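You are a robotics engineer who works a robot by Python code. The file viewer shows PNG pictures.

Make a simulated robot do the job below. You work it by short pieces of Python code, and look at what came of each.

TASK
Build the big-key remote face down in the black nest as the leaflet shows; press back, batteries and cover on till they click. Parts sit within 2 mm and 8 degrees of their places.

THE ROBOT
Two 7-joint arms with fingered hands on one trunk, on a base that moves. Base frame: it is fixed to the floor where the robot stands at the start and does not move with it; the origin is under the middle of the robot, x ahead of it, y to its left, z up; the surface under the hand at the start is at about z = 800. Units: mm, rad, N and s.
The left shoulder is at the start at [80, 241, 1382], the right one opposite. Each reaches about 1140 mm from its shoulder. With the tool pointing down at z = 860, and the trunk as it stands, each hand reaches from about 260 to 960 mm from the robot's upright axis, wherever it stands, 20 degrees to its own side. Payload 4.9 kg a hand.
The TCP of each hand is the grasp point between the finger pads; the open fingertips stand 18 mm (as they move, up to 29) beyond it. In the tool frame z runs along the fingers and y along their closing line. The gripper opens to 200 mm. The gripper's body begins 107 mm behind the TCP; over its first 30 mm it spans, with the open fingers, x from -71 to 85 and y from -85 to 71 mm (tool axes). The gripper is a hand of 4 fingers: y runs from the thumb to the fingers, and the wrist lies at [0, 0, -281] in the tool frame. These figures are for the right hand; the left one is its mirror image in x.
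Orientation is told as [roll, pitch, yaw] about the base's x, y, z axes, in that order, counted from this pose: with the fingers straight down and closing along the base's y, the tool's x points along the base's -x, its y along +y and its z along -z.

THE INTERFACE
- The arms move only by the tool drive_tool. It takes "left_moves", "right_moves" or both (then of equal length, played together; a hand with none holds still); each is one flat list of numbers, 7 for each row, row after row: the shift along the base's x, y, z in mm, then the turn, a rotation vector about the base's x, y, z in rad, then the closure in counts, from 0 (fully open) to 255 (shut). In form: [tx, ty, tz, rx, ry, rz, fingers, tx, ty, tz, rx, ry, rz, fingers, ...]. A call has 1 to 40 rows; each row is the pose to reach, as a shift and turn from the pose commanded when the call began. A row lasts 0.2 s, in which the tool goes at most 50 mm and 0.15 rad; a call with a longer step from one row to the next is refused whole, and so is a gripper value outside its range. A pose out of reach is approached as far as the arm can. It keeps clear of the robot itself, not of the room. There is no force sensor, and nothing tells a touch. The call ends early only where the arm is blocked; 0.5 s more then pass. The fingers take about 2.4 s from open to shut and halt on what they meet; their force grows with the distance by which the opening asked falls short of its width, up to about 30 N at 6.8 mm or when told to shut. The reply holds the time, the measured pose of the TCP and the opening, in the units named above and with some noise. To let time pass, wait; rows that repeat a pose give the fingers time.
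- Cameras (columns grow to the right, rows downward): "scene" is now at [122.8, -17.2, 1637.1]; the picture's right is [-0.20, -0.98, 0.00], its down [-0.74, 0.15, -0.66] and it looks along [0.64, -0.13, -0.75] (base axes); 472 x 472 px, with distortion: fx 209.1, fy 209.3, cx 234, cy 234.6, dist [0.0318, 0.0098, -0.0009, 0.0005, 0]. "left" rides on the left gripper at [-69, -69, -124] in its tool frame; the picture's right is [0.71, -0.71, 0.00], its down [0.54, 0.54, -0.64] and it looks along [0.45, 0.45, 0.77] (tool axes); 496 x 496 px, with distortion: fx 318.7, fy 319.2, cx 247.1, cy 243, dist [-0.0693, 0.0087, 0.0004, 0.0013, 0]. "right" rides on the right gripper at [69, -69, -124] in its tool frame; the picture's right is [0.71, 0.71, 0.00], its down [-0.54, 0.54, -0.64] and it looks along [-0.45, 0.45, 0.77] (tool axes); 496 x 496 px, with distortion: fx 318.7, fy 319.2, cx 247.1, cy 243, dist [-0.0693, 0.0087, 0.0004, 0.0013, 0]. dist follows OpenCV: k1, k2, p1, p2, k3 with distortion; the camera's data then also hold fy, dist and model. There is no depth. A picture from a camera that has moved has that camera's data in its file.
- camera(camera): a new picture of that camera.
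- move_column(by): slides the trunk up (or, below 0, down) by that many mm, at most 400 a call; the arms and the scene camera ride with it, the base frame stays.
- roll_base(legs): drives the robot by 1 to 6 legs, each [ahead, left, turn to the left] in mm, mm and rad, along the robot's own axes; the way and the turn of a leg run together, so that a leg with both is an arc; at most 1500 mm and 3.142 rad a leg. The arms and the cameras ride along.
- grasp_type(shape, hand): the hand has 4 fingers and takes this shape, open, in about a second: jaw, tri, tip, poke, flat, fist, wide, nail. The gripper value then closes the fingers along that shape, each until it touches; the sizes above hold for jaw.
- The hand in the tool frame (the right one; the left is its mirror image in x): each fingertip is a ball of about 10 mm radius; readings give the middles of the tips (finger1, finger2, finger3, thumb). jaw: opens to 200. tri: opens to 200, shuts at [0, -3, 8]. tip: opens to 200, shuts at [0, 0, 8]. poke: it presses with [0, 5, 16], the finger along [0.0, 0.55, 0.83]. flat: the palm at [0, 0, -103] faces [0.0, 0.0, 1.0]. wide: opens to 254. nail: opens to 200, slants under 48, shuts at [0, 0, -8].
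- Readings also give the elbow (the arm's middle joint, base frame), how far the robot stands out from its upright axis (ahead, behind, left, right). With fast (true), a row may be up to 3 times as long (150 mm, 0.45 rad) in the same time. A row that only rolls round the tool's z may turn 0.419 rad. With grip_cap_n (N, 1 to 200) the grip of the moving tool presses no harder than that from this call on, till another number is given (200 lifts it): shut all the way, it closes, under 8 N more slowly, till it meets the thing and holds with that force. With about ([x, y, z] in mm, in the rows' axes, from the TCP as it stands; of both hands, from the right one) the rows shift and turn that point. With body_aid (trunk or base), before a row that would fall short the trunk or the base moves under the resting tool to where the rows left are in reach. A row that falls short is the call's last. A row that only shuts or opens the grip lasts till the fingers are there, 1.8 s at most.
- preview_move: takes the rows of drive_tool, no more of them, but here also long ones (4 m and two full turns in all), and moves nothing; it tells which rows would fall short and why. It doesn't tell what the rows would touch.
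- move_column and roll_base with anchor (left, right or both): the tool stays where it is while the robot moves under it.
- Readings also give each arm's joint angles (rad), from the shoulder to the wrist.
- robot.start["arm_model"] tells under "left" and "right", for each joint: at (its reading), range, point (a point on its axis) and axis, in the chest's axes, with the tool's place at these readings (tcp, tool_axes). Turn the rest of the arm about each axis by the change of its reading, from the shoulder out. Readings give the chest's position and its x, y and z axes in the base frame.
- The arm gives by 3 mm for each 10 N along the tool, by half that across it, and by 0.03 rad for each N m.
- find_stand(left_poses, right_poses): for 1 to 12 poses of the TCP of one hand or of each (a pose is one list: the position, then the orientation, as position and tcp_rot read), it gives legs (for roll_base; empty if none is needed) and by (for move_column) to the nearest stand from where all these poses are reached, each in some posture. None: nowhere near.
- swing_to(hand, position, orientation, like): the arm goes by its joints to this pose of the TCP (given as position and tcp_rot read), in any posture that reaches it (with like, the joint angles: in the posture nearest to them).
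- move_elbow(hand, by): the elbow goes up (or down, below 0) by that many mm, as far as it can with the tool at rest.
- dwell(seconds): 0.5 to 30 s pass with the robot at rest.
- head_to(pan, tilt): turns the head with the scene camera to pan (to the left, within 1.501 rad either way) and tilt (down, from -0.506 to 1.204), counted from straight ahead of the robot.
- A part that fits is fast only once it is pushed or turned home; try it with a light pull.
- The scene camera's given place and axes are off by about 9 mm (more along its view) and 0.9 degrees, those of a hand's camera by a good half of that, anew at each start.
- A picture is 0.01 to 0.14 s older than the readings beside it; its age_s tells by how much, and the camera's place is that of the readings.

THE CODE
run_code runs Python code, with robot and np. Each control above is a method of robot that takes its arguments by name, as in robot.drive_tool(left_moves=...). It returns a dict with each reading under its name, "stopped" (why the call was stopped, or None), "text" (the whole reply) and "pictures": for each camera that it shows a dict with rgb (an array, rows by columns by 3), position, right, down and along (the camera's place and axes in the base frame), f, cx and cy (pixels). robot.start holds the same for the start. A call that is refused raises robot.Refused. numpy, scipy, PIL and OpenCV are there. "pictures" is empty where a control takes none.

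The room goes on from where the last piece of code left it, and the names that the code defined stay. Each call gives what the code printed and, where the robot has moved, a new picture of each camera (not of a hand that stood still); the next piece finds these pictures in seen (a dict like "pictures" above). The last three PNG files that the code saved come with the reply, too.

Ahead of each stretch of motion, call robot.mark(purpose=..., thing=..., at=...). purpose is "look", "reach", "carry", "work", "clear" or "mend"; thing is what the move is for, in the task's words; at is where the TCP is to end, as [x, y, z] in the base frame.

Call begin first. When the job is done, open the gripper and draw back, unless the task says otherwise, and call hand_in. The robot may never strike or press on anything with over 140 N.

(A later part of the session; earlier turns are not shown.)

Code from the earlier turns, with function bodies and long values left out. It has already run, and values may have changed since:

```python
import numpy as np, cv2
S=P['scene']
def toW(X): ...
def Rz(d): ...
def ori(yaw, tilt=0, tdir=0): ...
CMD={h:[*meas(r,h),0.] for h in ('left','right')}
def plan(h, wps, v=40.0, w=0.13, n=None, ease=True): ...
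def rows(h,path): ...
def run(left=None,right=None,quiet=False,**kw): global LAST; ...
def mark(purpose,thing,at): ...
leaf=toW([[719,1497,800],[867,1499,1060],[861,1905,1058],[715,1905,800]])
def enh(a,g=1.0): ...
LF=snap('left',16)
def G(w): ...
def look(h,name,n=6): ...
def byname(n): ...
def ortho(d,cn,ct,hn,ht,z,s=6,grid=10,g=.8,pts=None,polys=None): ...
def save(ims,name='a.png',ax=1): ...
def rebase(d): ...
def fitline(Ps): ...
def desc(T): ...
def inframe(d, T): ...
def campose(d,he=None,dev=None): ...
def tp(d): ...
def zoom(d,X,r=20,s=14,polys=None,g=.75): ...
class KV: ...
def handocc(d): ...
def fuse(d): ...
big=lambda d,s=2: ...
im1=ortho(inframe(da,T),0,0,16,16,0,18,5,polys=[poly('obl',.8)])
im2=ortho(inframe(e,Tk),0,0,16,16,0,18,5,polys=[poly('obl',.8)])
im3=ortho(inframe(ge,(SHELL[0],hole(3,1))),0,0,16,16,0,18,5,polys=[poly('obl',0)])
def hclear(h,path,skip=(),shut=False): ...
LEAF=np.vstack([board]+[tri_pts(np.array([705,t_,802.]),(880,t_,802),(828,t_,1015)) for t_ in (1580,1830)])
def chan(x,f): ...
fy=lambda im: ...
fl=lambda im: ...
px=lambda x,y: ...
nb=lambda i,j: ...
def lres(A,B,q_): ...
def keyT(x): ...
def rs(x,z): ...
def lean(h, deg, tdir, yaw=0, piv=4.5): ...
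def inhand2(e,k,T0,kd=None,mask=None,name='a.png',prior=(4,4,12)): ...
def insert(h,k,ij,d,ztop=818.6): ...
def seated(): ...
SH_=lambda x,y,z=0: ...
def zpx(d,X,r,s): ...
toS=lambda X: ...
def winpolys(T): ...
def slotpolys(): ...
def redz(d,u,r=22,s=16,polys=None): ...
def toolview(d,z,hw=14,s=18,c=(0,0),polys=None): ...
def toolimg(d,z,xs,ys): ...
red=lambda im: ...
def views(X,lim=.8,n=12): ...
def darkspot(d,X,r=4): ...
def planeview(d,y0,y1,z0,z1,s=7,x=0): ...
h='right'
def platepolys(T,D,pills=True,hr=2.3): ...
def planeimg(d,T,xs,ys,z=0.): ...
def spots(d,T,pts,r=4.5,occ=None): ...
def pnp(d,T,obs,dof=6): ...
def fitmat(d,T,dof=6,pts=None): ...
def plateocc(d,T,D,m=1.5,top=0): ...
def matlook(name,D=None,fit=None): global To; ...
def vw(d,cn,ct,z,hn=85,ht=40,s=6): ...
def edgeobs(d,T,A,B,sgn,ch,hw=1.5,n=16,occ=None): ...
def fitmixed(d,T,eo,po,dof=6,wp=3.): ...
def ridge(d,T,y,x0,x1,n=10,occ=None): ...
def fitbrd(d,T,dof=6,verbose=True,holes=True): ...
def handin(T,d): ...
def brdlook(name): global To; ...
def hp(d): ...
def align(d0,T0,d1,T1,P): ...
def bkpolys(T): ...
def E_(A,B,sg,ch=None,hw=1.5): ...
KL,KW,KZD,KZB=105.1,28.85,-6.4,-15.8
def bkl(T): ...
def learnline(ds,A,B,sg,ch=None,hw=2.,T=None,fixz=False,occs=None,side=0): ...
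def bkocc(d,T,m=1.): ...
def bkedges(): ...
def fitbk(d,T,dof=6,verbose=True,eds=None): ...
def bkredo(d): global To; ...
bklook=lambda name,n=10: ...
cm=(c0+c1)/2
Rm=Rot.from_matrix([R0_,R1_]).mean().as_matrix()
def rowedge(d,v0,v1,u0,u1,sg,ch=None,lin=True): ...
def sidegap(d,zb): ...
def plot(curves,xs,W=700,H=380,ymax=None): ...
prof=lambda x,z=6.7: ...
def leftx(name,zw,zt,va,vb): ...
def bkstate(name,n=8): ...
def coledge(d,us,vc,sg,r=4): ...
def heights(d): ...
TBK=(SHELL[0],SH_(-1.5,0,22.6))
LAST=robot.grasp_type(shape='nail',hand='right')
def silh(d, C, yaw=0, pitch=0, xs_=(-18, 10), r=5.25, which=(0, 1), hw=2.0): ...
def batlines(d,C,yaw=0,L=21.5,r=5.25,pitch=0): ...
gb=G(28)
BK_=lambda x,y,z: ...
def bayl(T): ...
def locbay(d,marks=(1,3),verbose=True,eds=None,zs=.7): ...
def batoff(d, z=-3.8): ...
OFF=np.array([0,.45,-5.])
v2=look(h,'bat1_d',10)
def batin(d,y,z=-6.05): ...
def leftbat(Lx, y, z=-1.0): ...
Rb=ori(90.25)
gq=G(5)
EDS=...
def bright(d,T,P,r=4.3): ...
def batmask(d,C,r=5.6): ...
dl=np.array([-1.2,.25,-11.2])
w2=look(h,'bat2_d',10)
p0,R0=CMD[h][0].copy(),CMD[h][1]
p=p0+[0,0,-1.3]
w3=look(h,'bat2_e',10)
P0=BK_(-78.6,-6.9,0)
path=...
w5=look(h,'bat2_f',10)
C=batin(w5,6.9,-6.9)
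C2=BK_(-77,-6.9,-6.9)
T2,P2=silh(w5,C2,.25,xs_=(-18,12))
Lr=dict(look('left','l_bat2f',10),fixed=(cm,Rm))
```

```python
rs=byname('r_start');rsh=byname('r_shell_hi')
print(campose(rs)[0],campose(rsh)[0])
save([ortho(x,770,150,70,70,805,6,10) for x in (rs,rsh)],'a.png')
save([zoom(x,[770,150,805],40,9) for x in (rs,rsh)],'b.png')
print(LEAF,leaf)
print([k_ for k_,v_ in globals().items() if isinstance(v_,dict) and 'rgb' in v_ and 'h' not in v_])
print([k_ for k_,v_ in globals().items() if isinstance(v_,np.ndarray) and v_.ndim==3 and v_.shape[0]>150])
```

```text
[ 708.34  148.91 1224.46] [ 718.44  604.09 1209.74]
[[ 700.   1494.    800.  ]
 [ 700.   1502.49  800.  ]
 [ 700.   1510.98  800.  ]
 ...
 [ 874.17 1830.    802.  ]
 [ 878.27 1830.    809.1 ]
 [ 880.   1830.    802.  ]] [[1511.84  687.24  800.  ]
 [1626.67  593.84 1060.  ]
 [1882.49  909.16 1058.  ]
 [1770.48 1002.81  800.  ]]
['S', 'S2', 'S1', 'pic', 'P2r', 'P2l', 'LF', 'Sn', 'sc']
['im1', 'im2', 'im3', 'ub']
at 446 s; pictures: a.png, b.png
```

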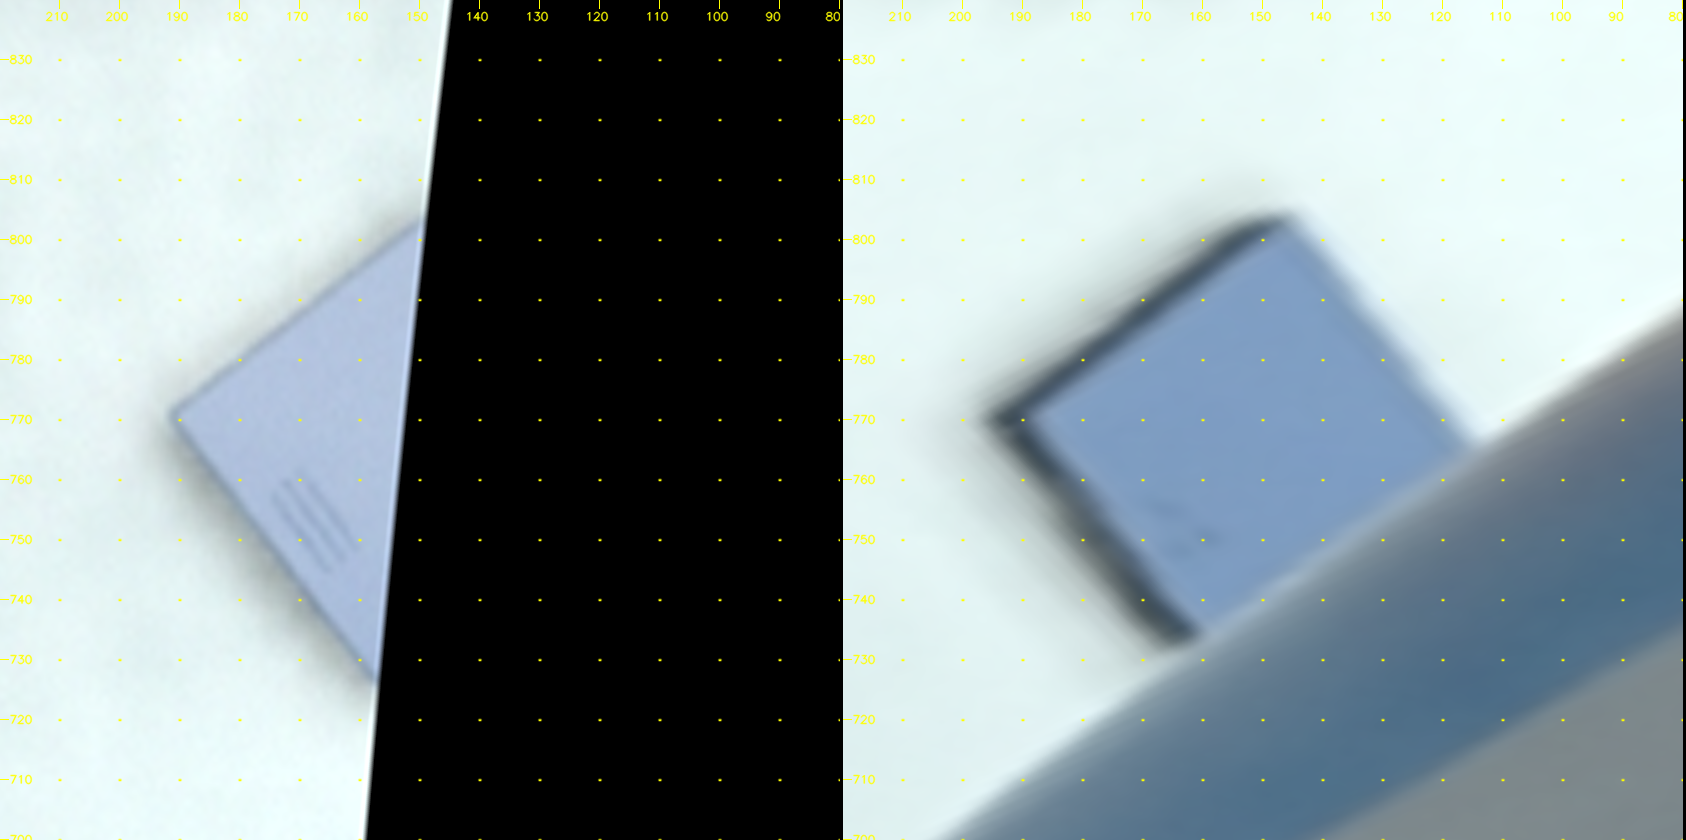

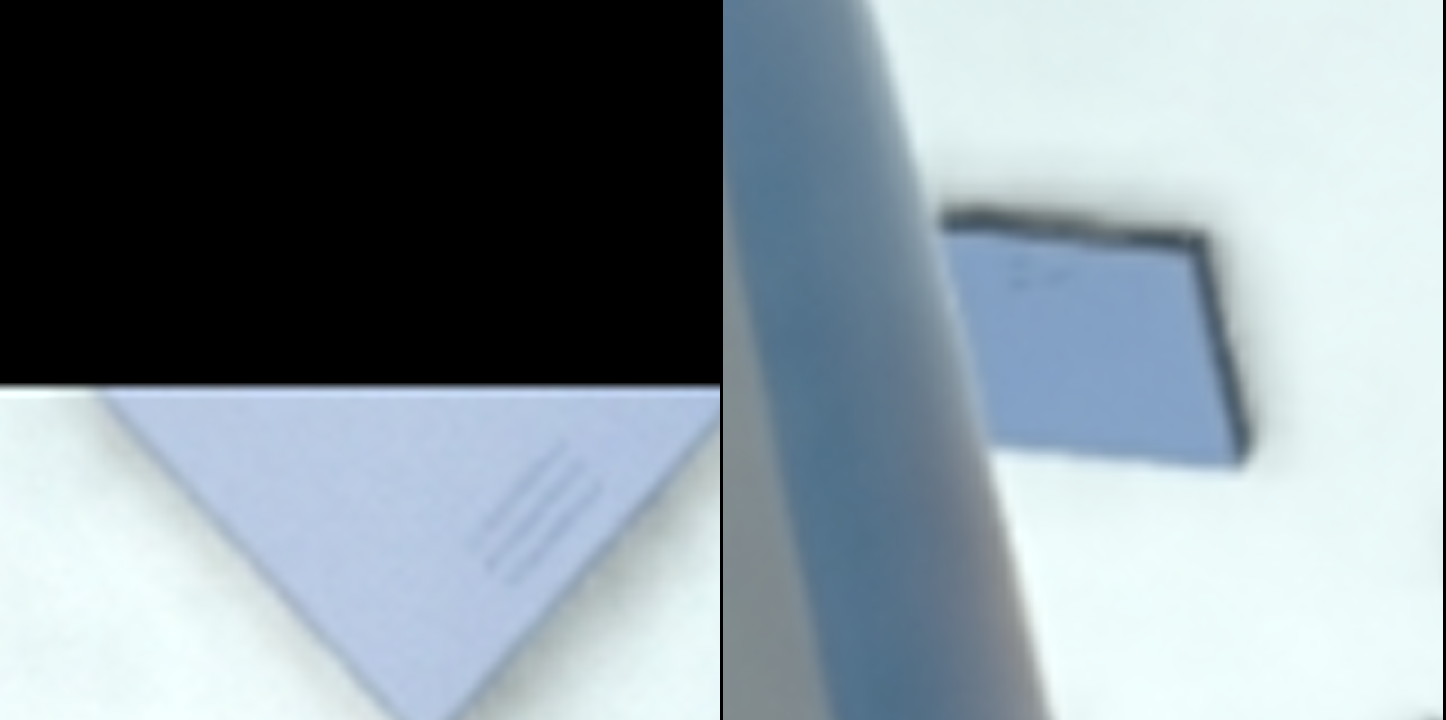

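```python
for n_ in ('LF','S','S1','S2','Sn'):
    v_=globals()[n_];print(n_,np.asarray(v_['rgb']).shape,np.round(v_['position']),np.round(v_['along'],2))
print(im1.shape,im2.shape,im3.shape)
save([big(LF,2.6)],'a.png')
save([np.clip(im1,0,255)],'b.png')
```

```text
LF (496, 496, 3) [1473.  950. 1136.] [ 0.77 -0.52 -0.37]
S (472, 472, 3) [ 123.  -17. 1637.] [ 0.64 -0.13 -0.75]
S1 (472, 472, 3) [ 982.  460. 1637.] [ 0.41 -0.51 -0.75]
S2 (472, 472, 3) [1007.  500. 1633.] [ 0.58 -0.21 -0.79]
Sn (472, 472, 3) [1008.  503. 1629.] [ 0.58 -0.21 -0.79]
(576, 576, 3) (576, 576, 3) (576, 576, 3)
at 446 s; pictures: a.png, b.png
```

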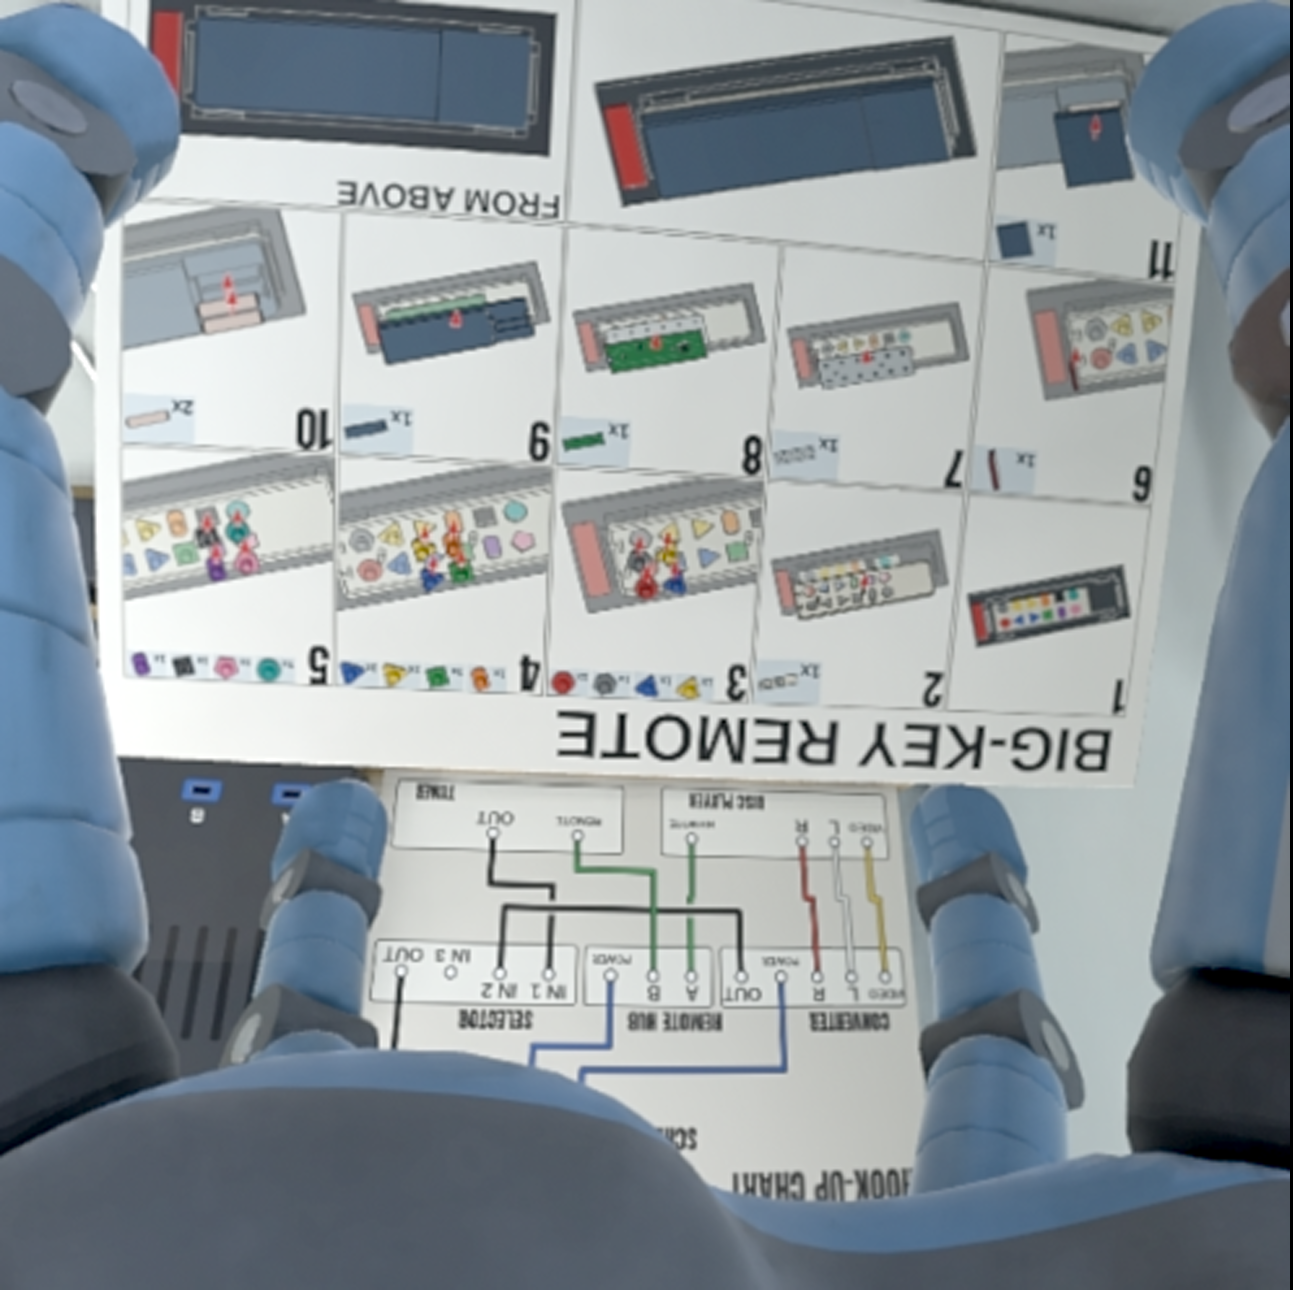

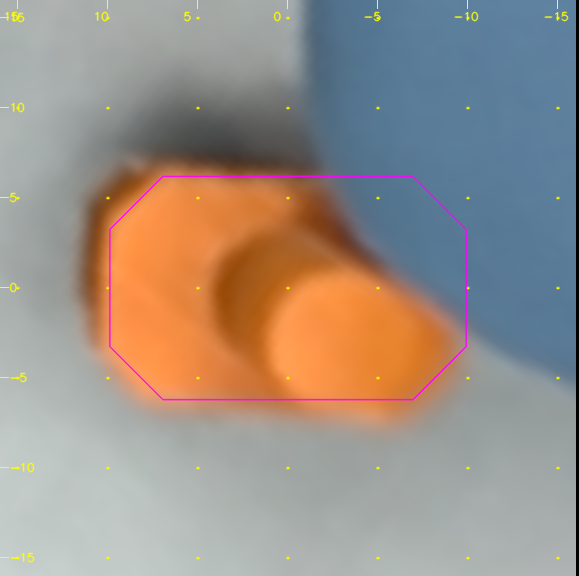

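```python
def cr(d,box,s=8,lo=2,hi=70):
    z=cv2.resize(np.asarray(d['rgb'],np.float32)[box[1]:box[3],box[0]:box[2]],None,fx=s,fy=s,interpolation=cv2.INTER_CUBIC)[::-1,::-1]
    a_,b_=np.percentile(z,lo),np.percentile(z,hi);return np.clip((z-a_)/(b_-a_),0,1)*255
save([cr(LF,(378,10,452,108),8,1,40),cr(LF,(300,5,385,70),9,1,55)],'a.png')
save([cr(LF,(130,0,220,62),12,1,75)],'b.png')
```

```text
at 446 s; pictures: a.png, b.png
```

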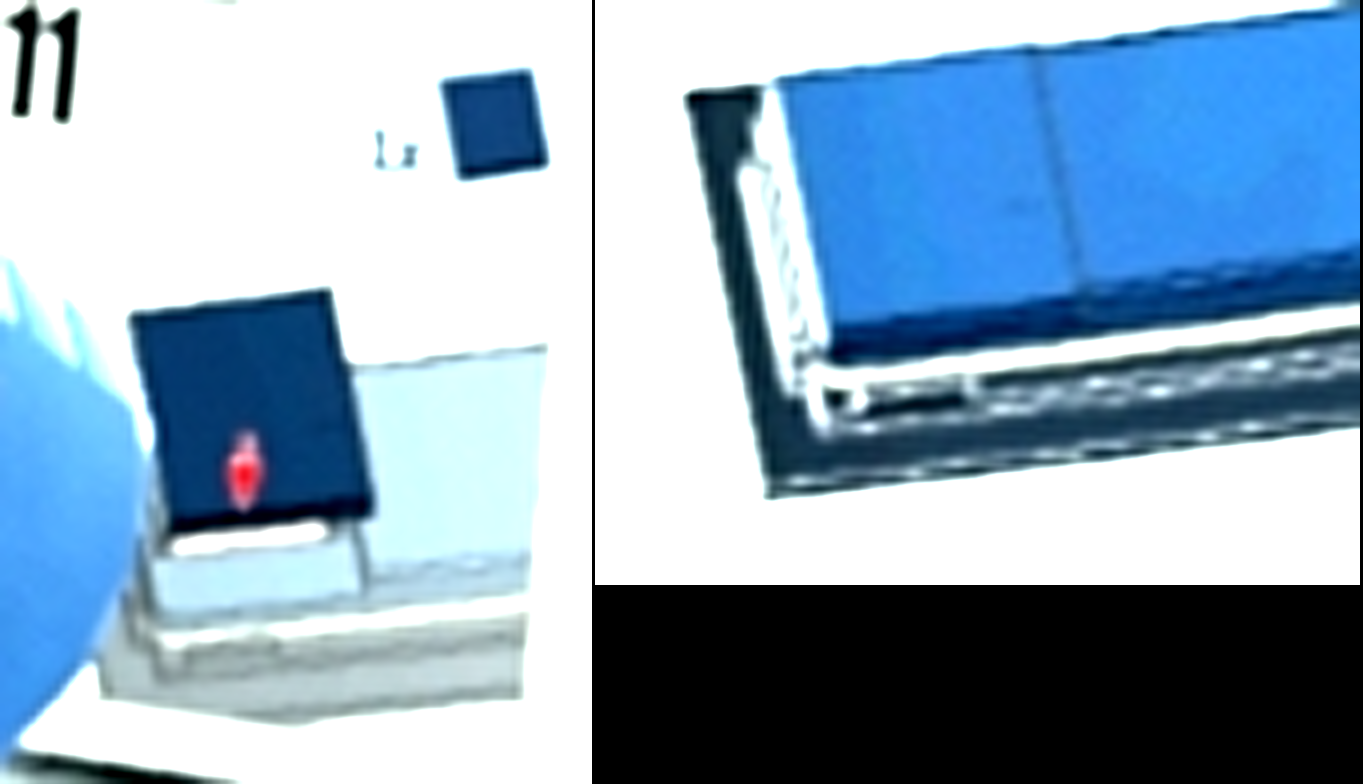

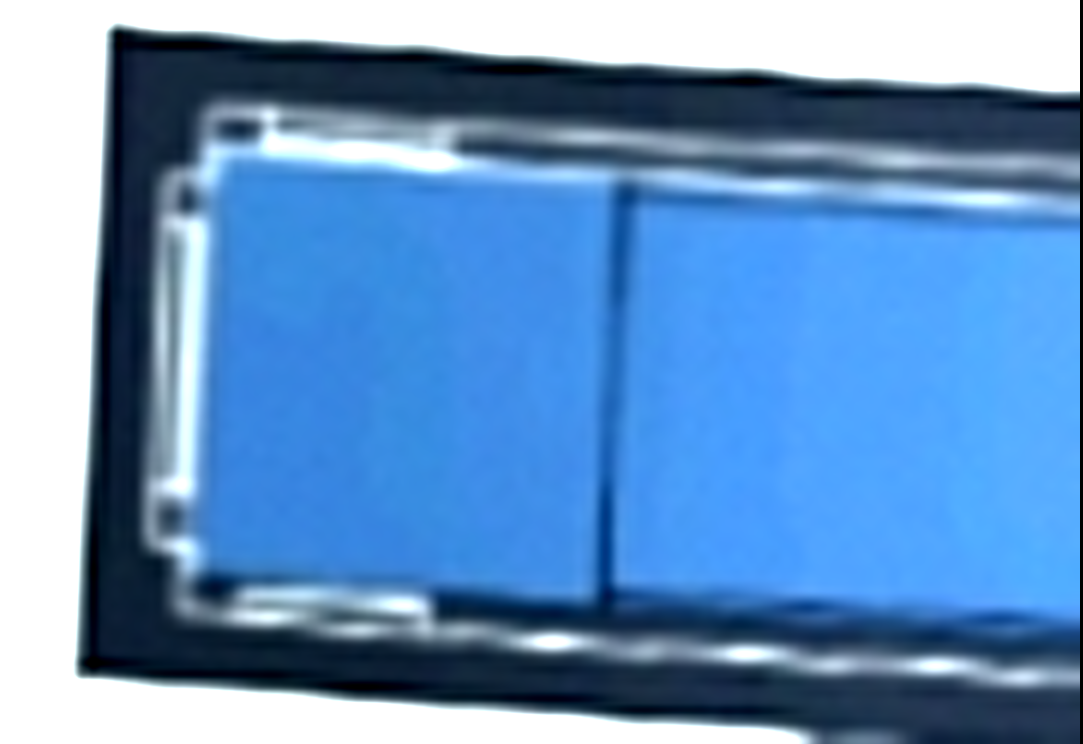

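```python
CV=(Rz(127),np.array([765.3,151.2,805.9]))
Rg=ori(37)
pathc=plan(h,[([738,1060,880],ori(87),G(48)),([760,260,884],ori(40),G(52)),(CV[1]+[0,8,50],Rg,G(52)),(CV[1]+[0,0,27],Rg,G(52))],v=46)
print(len(pathc),hclear(h,pathc))
pv=robot.preview_move(right_moves=rows(h,pathc+[(CV[1]+[0,0,-1],Rg,G(52))]));print(pv['text'][:600])
save([big(rs,1.6),big(rsh,1.6)],'a.png')
save([ortho(rs,850,280,200,200,803,2,20),ortho(rsh,850,280,200,200,803,2,20)],'b.png')
save([cv2.resize(enh(S['rgb'],.7).astype(np.uint8)[150:380,120:400],None,fx=4.5,fy=4.5,interpolation=cv2.INTER_CUBIC)],'c.png')
```

```text
24 {'posts': (46.6, 0)}
every row is in reach
right fingertips at the last pose, as now bent (base frame): [[538.0, -368.0, 819.0], [686.0, -344.0, 813.0], [830.0, -383.0, 818.0], [682.0, -407.0, 813.0]]
at 446 s; pictures: scene, a.png, b.png, c.png
```

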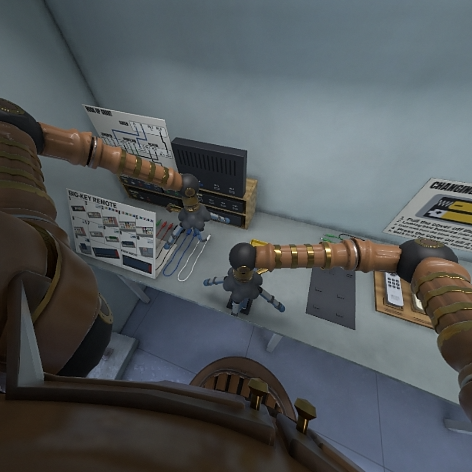

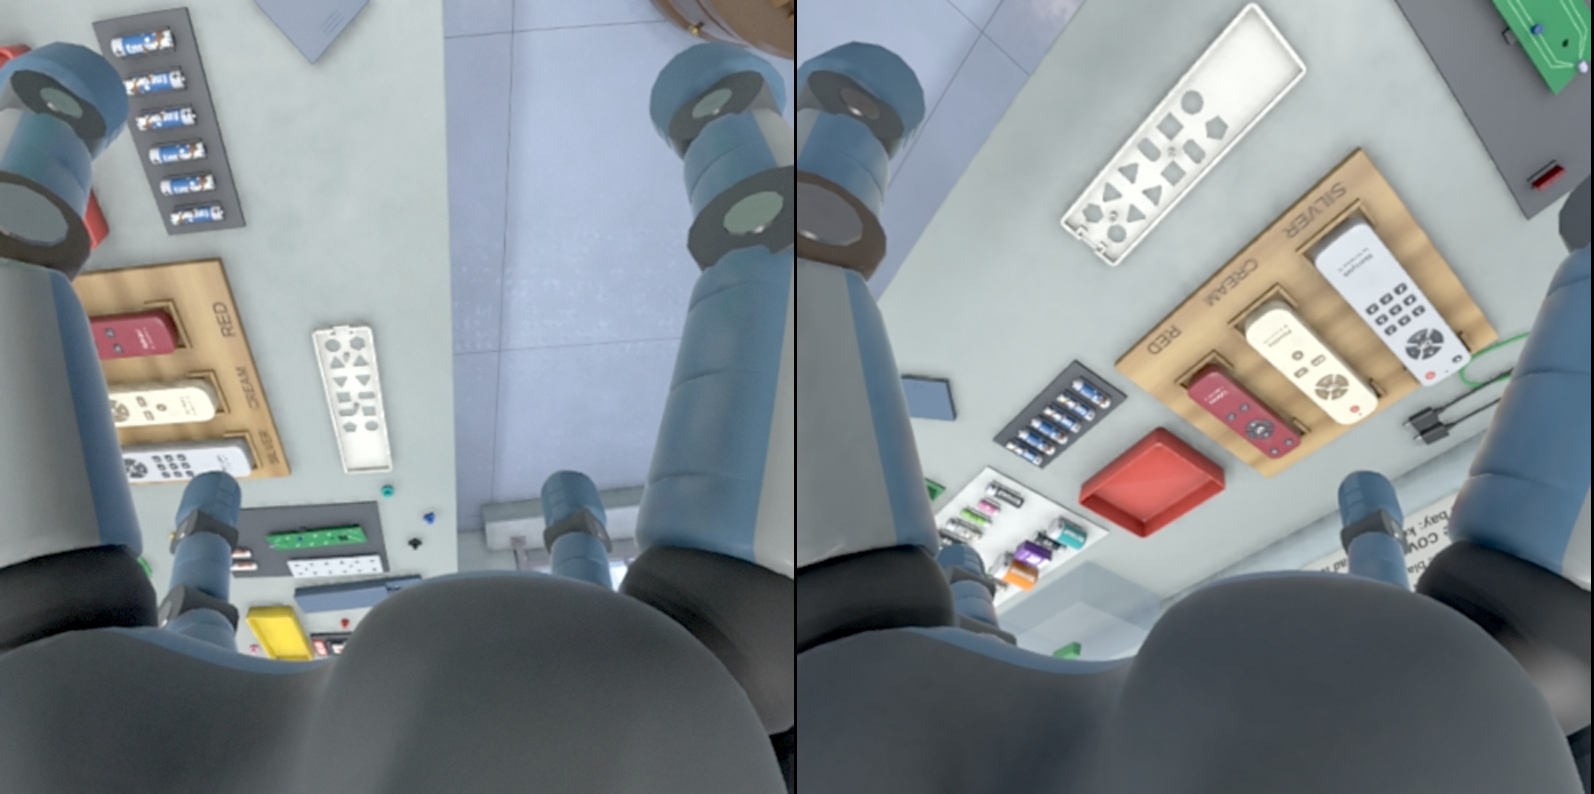

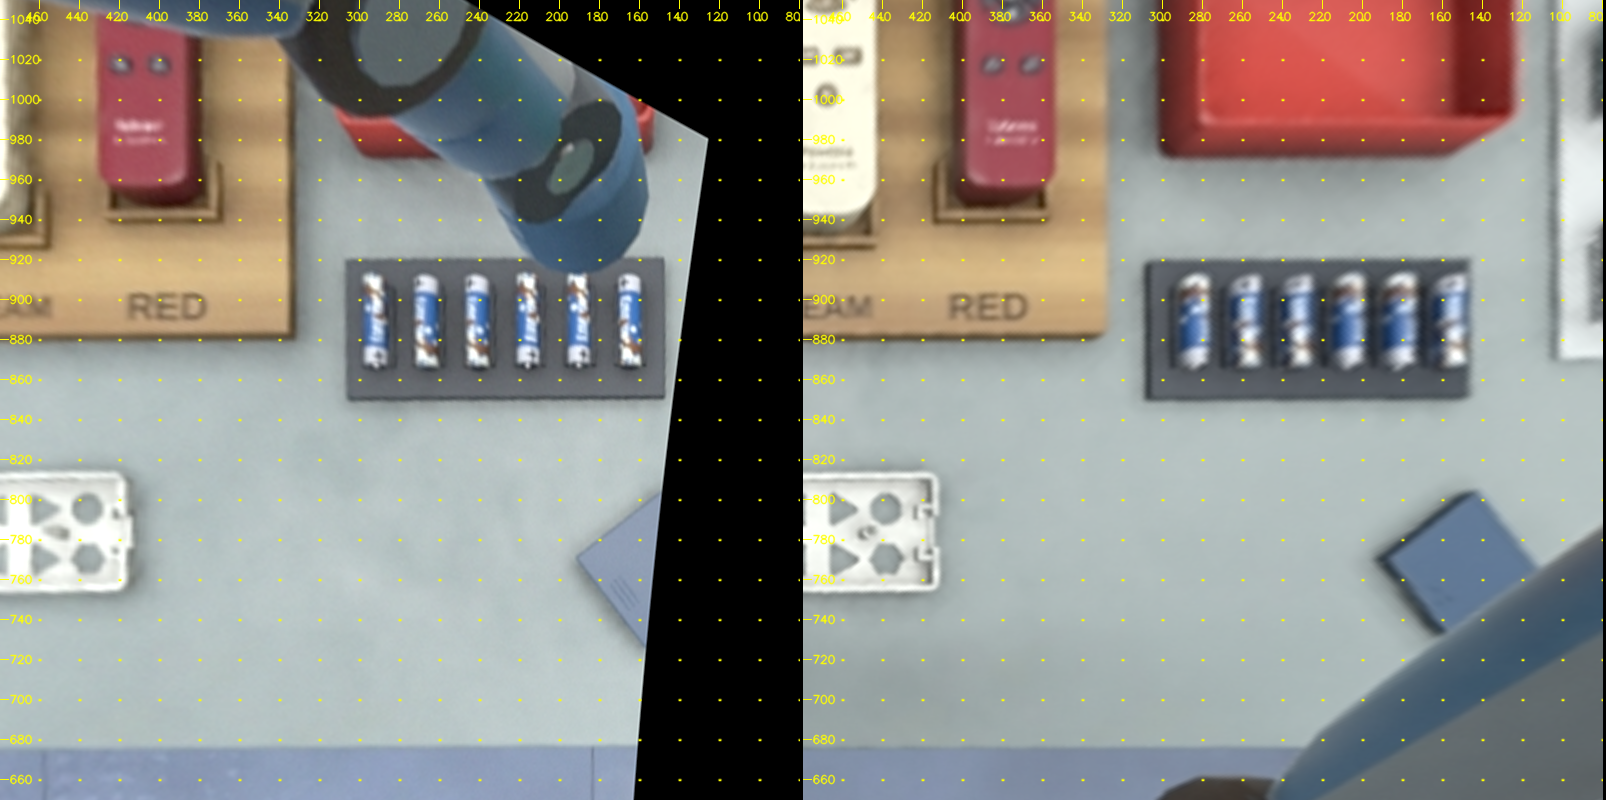

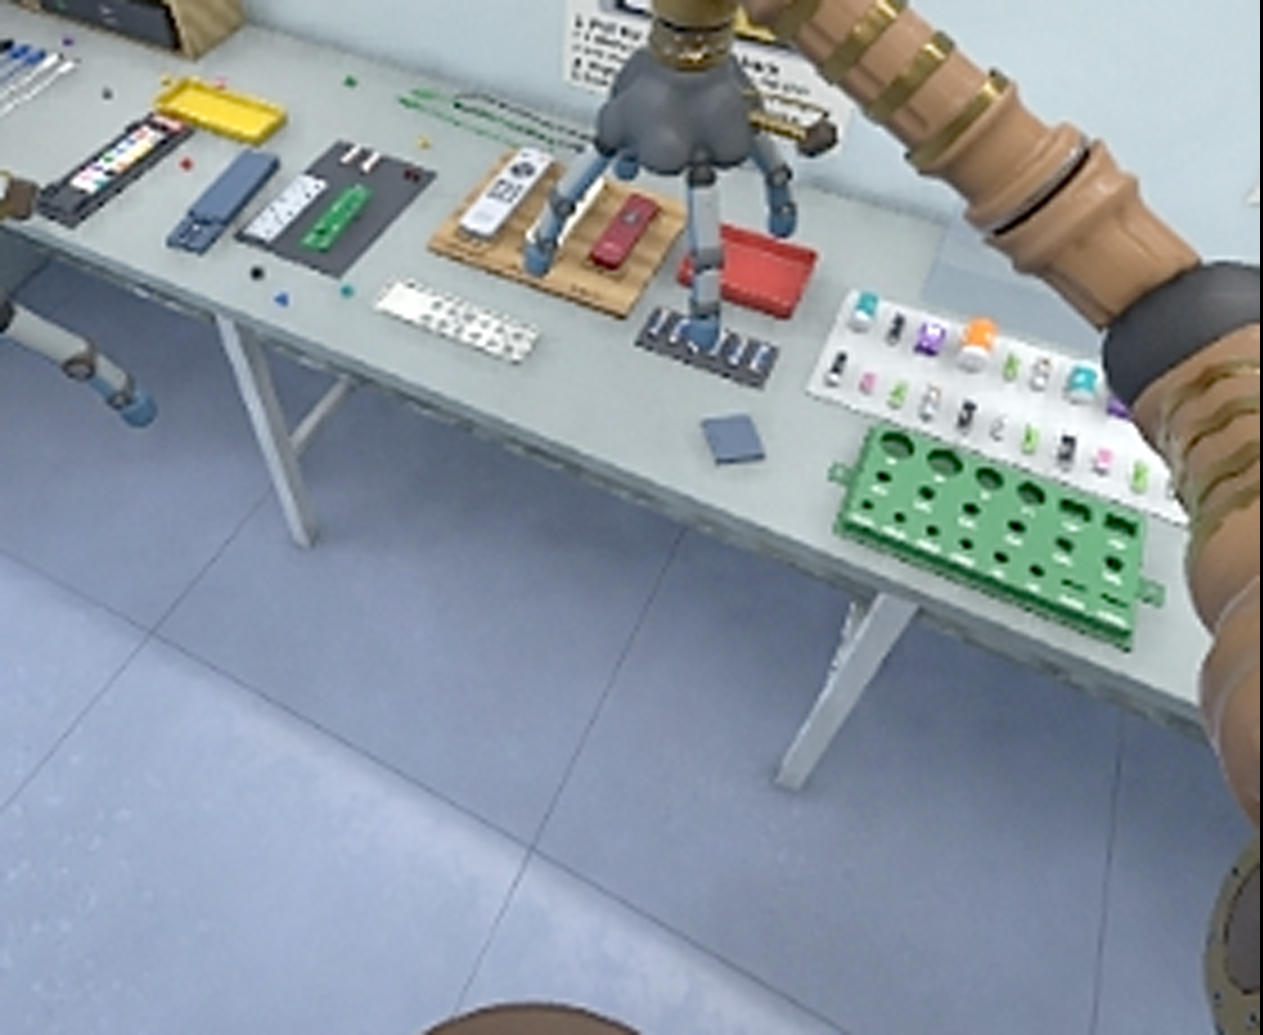

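```python
print(CMD['right'][0],CMD['right'][2],LAST['right_gripper_width'],LAST['clock'])
def sceneortho(P,cn,ct,hn,ht,z,s=2.5):
    n_=np.arange(cn+hn,cn-hn,-1/s);t_=np.arange(ct+ht,ct-ht,-1/s);X=np.stack(np.broadcast_arrays(n_[:,None],t_[None,:],z),-1).reshape(-1,3)
    W=np.array([toW(e_) for e_ in np.eye(3)]);Xw=X@W
    Xc=(Xw-np.array(P['position']))@np.c_[P['right'],P['down'],P['along']]
    uv=cv2.projectPoints(Xc,np.zeros(3),np.zeros(3),np.array([[209.1,0,234],[0,209.3,234.6],[0,0,1]]),np.array([.0318,.0098,-.0009,.0005,0]))[0].reshape(len(n_),len(t_),2).astype(np.float32)
    im=np.ascontiguousarray(np.clip(cv2.remap(enh(P['rgb'],.7).astype(np.float32),uv[...,0],uv[...,1],cv2.INTER_CUBIC),0,255).astype(np.uint8))
    for n in range(int(np.ceil((cn-hn)/20)*20),int(cn+hn),20):
        cv2.putText(im,str(n),(0,int((cn+hn-n)*s)+4),0,.38,(255,0,0),1,16)
        for t in range(int(np.ceil((ct-ht)/20)*20),int(ct+ht),20): cv2.circle(im,(int((ct+ht-t)*s),int((cn+hn-n)*s)),1,(255,0,0),-1);cv2.putText(im,str(t),(int((ct+ht-t)*s)-10,12),0,.38,(255,0,0),1,16)
    return im
save([sceneortho(S,800,130,160,190,803)],'a.png')
```

```text
[ 733.03 1110.05  857.6 ] 197.625 46.1 445.9
at 446 s; pictures: a.png
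```

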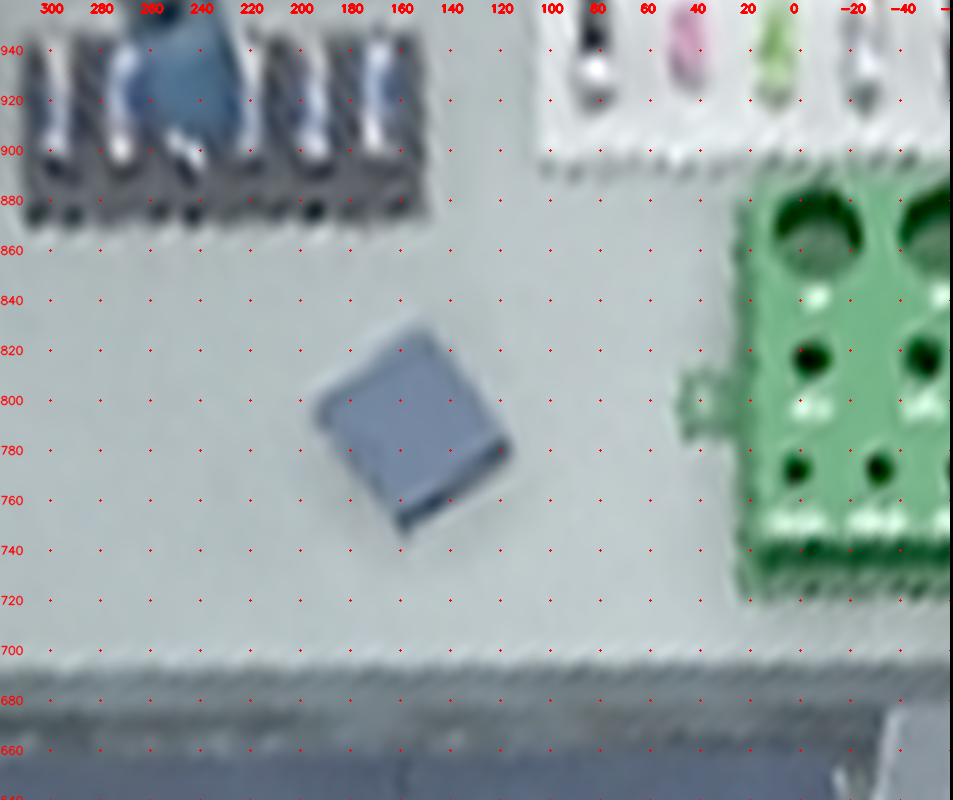

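```python
h='right';Rg=ori(37,6,37)
mark('reach','cover',CV[1]-[0,0,1])
pathc=plan(h,[([738,1060,880],ori(87),G(48)),([760,260,884],ori(40,5,40),G(52)),(CV[1]+[0,8,50],Rg,G(52)),(CV[1]+[0,0,27],Rg,G(52))],v=46)
pv=robot.preview_move(right_moves=rows(h,pathc+[(CV[1]+[0,0,-1],Rg,G(52))]));print(len(pathc),pv['text'][:40])
assert 'every row' in pv['text']
run(right=pathc,grip_cap_n=10)
c1=look(h,'cov_a',12);fuse(c1);print(desc(tp(c1)),c1['w'],c1['tips'])
def covl(T,a=28.4,b=28.8,H=6.4):
    Q=np.array([[a,b],[-a,b],[-a,-b],[a,-b],[a,b]]);return [np.array([np.r_[Q[i],z],np.r_[Q[i+1],z]])@T[0].T+T[1] for z in (0,-H) for i in range(4)]
save([zoom(c1,CV[1],95,5,covl(CV)),zoom(c1,CV[1],95,5)[:,150:800]],'a.png')
save([ortho(inframe(c1,CV),0,0,42,42,0,11,10)],'b.png')
```

```text
24 every row is in reach
right fingertips a
right pos [764.78 147.77 832.1 ] err [-0.52 -3.43 -0.8 ] rerr [ 0.23  0.08 -0.34] yaw 36.7 w 50.3 q [ 1.64  1.46 -2.06  1.22  1.75 -1.02 -2.68] elb [ 423.  315. 1308.]
t 451.2 stopped None {"right joints allow a turn about the tool's z of": [5.76, -0.349]}
pos [765.27 148.69 831.47] roll 179.73 pitch 6.07 yaw -143.31 50.3 [[ 145.3    0.2  -13.3]
 [   0.5   36.    -5.7]
 [-146.4    0.4  -12.2]
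 [   0.4  -34.8   -5.3]]
at 451 s; pictures: scene, right, a.png, b.png
```

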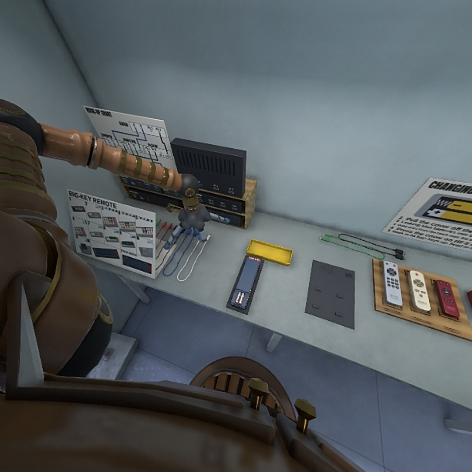

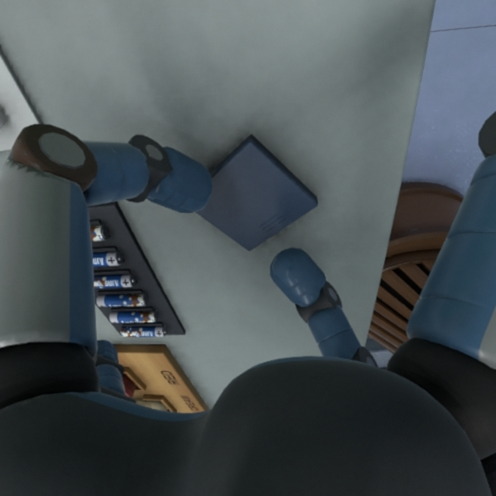

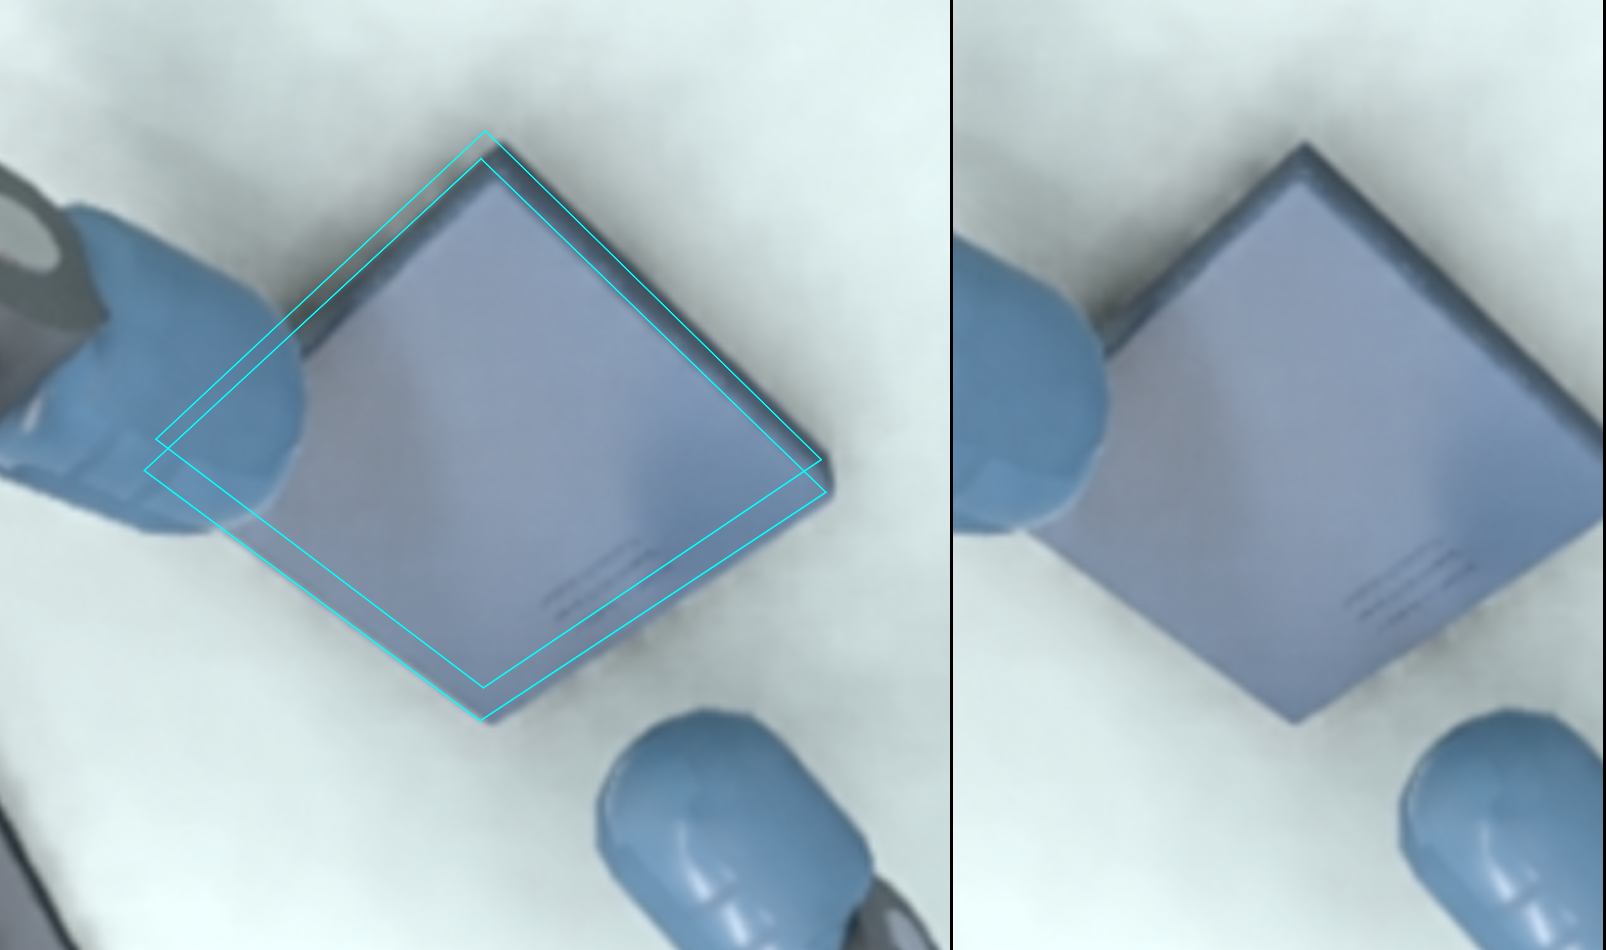

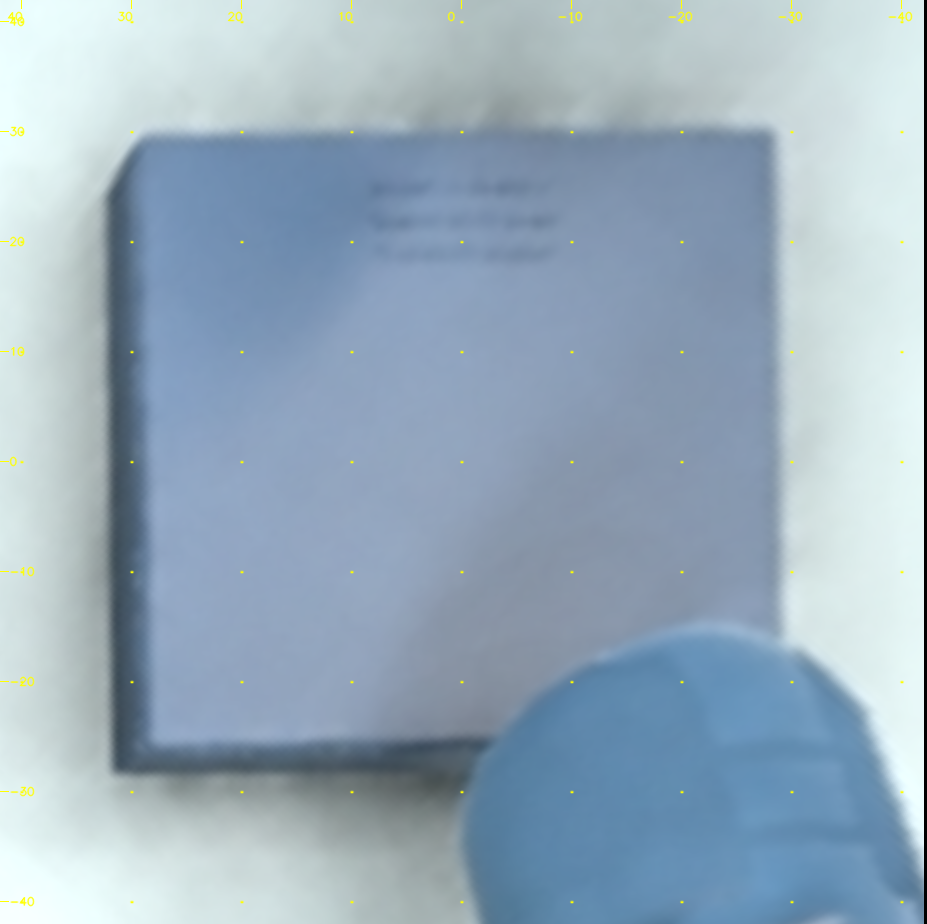

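```python
CA,CB=27.4,28.4
def fitcov(d,T,dof=4,verbose=True):
    occ=handocc(d);cl=campose(inframe(d,T))[0]
    eds=[([CA,-25,0],[CA,25,0],-1,None,14),([-23,-CB,0],[24,-CB,0],-1,None,14),([-CA,-25,0],[-CA,25,0],-1,None,14),([-24,CB,0],[24,CB,0],-1,None,14)]
    for it in range(3):
        eo=[]
        for A,B,sg,ch,n in eds: eo+=edgeobs(d,T,A,B,sg,ch,2.2 if it==0 else .8,n,occ)
        T,e=fitmixed(d,T,eo,[],dof)
    if verbose: print(d['name'],len(eo),'med %.2f'%np.median(np.abs(e)),desc(T))
    return T
C1=fitcov(c1,(Rz(127.55),CV[1]+CV[0]@[1.6,.8,1.4]))
rebase(c1)
Rg=ori(37.55,6,37.55);Pc=C1[1]+C1[0]@[-.2,0,0]
path=plan(h,[(np.r_[Pc[:2],814.3],Rg,G(52))],v=5)
run(right=path+path[-1:],grip_cap_n=10)
c2=look(h,'cov_a2',10);fuse(c2);C2=fitcov(c2,C1);print('hand in cover',handin(C2,c2),c2['w'],c2['tips'])
save([ortho(inframe(x,T_),0,0,42,42,0,9,10,polys=[np.array([[CA,CB],[-CA,CB],[-CA,-CB],[CA,-CB]])]) for x,T_ in ((c1,C1),(c2,C2))],'b.png')
```

```text
cov_a 46 med 0.10 pos [763.55 151.55 808.06] roll 0.00 pitch 0.00 yaw 127.81
rebase right [765.27 148.69 831.47] shift [-0.03 -2.51 -1.43] [ 0.26  0.1  -0.28]
right pos [764.13 154.01 817.6 ] err [0.46 2.62 3.3 ] rerr [-0.39  0.04  0.2 ] yaw 37.8 w 50.3 q [ 1.64  1.45 -2.09  1.22  1.73 -0.99 -2.68] elb [ 424.  316. 1301.]
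t 453.2 stopped None {"right joints allow a turn about the tool's z of": [5.76, -0.175]}
cov_a2 48 med 0.11 pos [762.79 151.06 808.48] roll 0.00 pitch 0.00 yaw 127.74
hand in cover pos [ 0.83 -1.94  7.28] roll -0.37 pitch -5.69 yaw -89.90 50.3 [[ 145.3    0.2  -13.3]
 [   0.5   36.    -5.7]
 [-146.4    0.4  -12.2]
 [   0.4  -34.8   -5.3]]
at 453 s; pictures: scene, right, b.png
```

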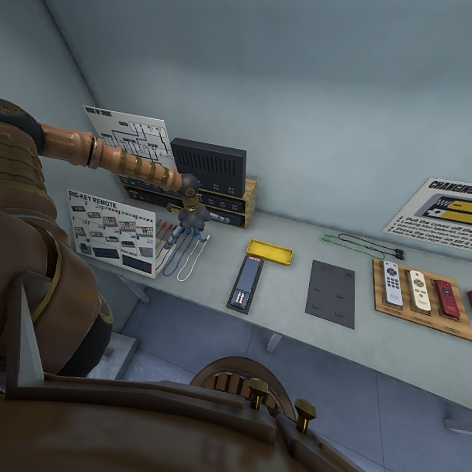

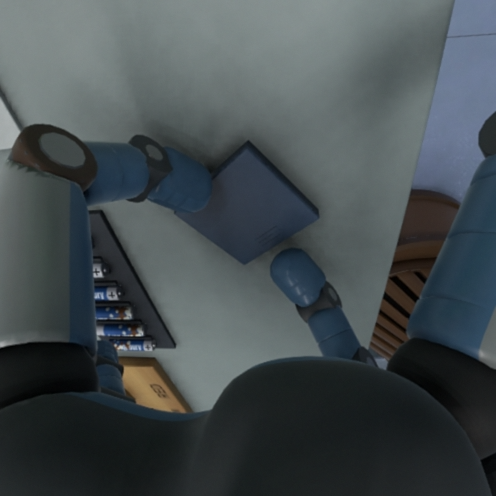

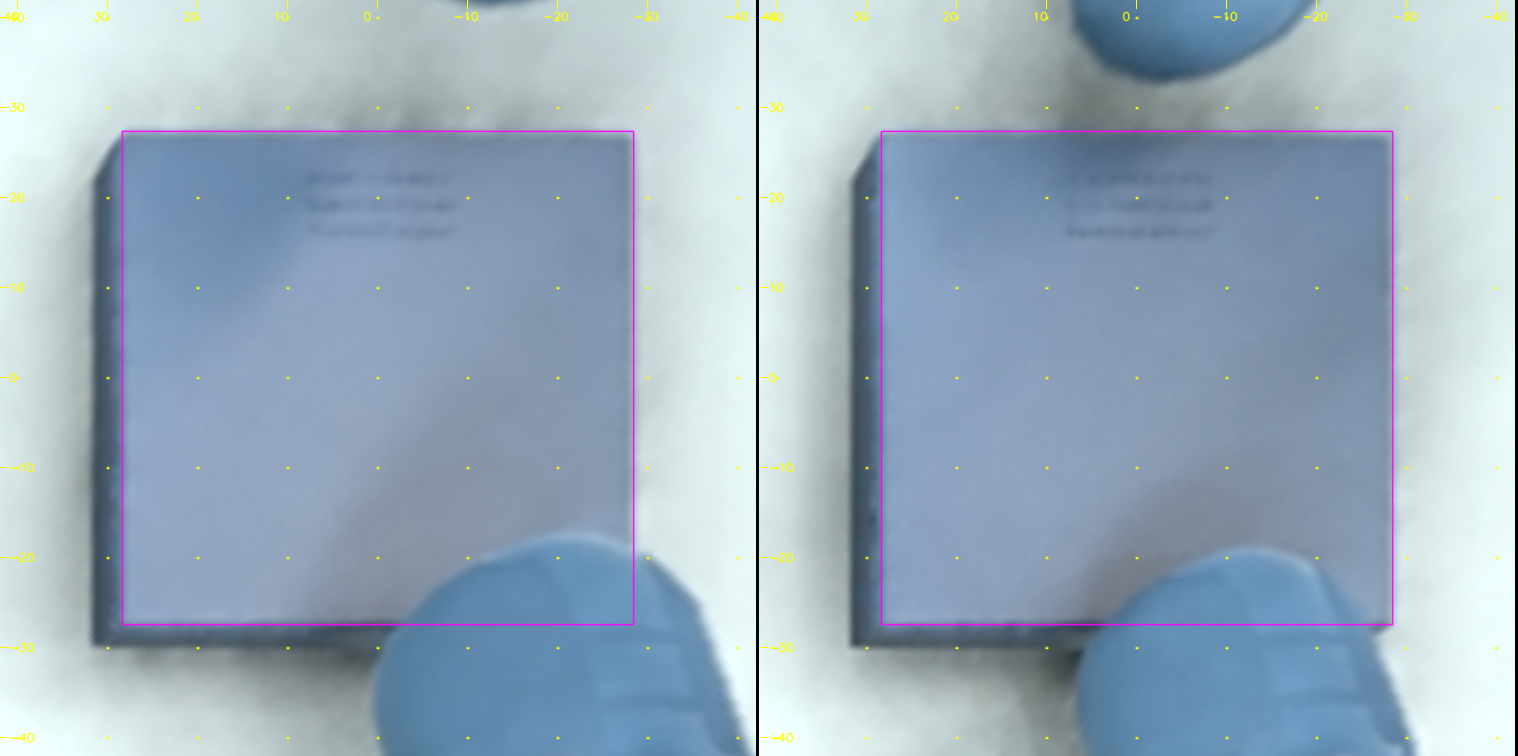

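```python
p0,R0=CMD[h][0].copy(),CMD[h][1];dl=C2[0]@[-1.2,2.,0]
run(right=[(p0+dl*min(1,s_*4)+[0,0,-8.9*s_],R0,G(52)) for s_ in (.12,.25,.55,.8,1,1)],grip_cap_n=10)
c3=look(h,'cov_a3',10);fuse(c3);C3=fitcov(c3,C2);print('hand in cover',handin(C3,c3),c3['w'],c3['tips'])
save([zoom(c3,C3[1],95,5,covl(C3,CA,CB,7.6))],'a.png')
```

```text
right pos [763.3 151.1 809.2] err [0.48 1.88 3.8 ] rerr [-0.36 -0.01  0.2 ] yaw 37.8 w 50.3 q [ 1.64  1.43 -2.08  1.2   1.73 -0.99 -2.7 ] elb [ 425.  318. 1295.]
t 454.5 stopped None {"right joints allow a turn about the tool's z of": [5.76, -0.175]}
cov_a3 43 med 0.08 pos [763.12 151.67 808.39] roll 0.00 pitch 0.00 yaw 127.73
hand in cover pos [-0.38  0.28 -0.51] roll -0.26 pitch -5.77 yaw -89.92 50.3 [[ 145.3    0.2  -13.3]
 [   0.5   36.    -5.7]
 [-146.4    0.4  -12.2]
 [   0.4  -34.8   -5.3]]
at 455 s; pictures: scene, right, a.png
```

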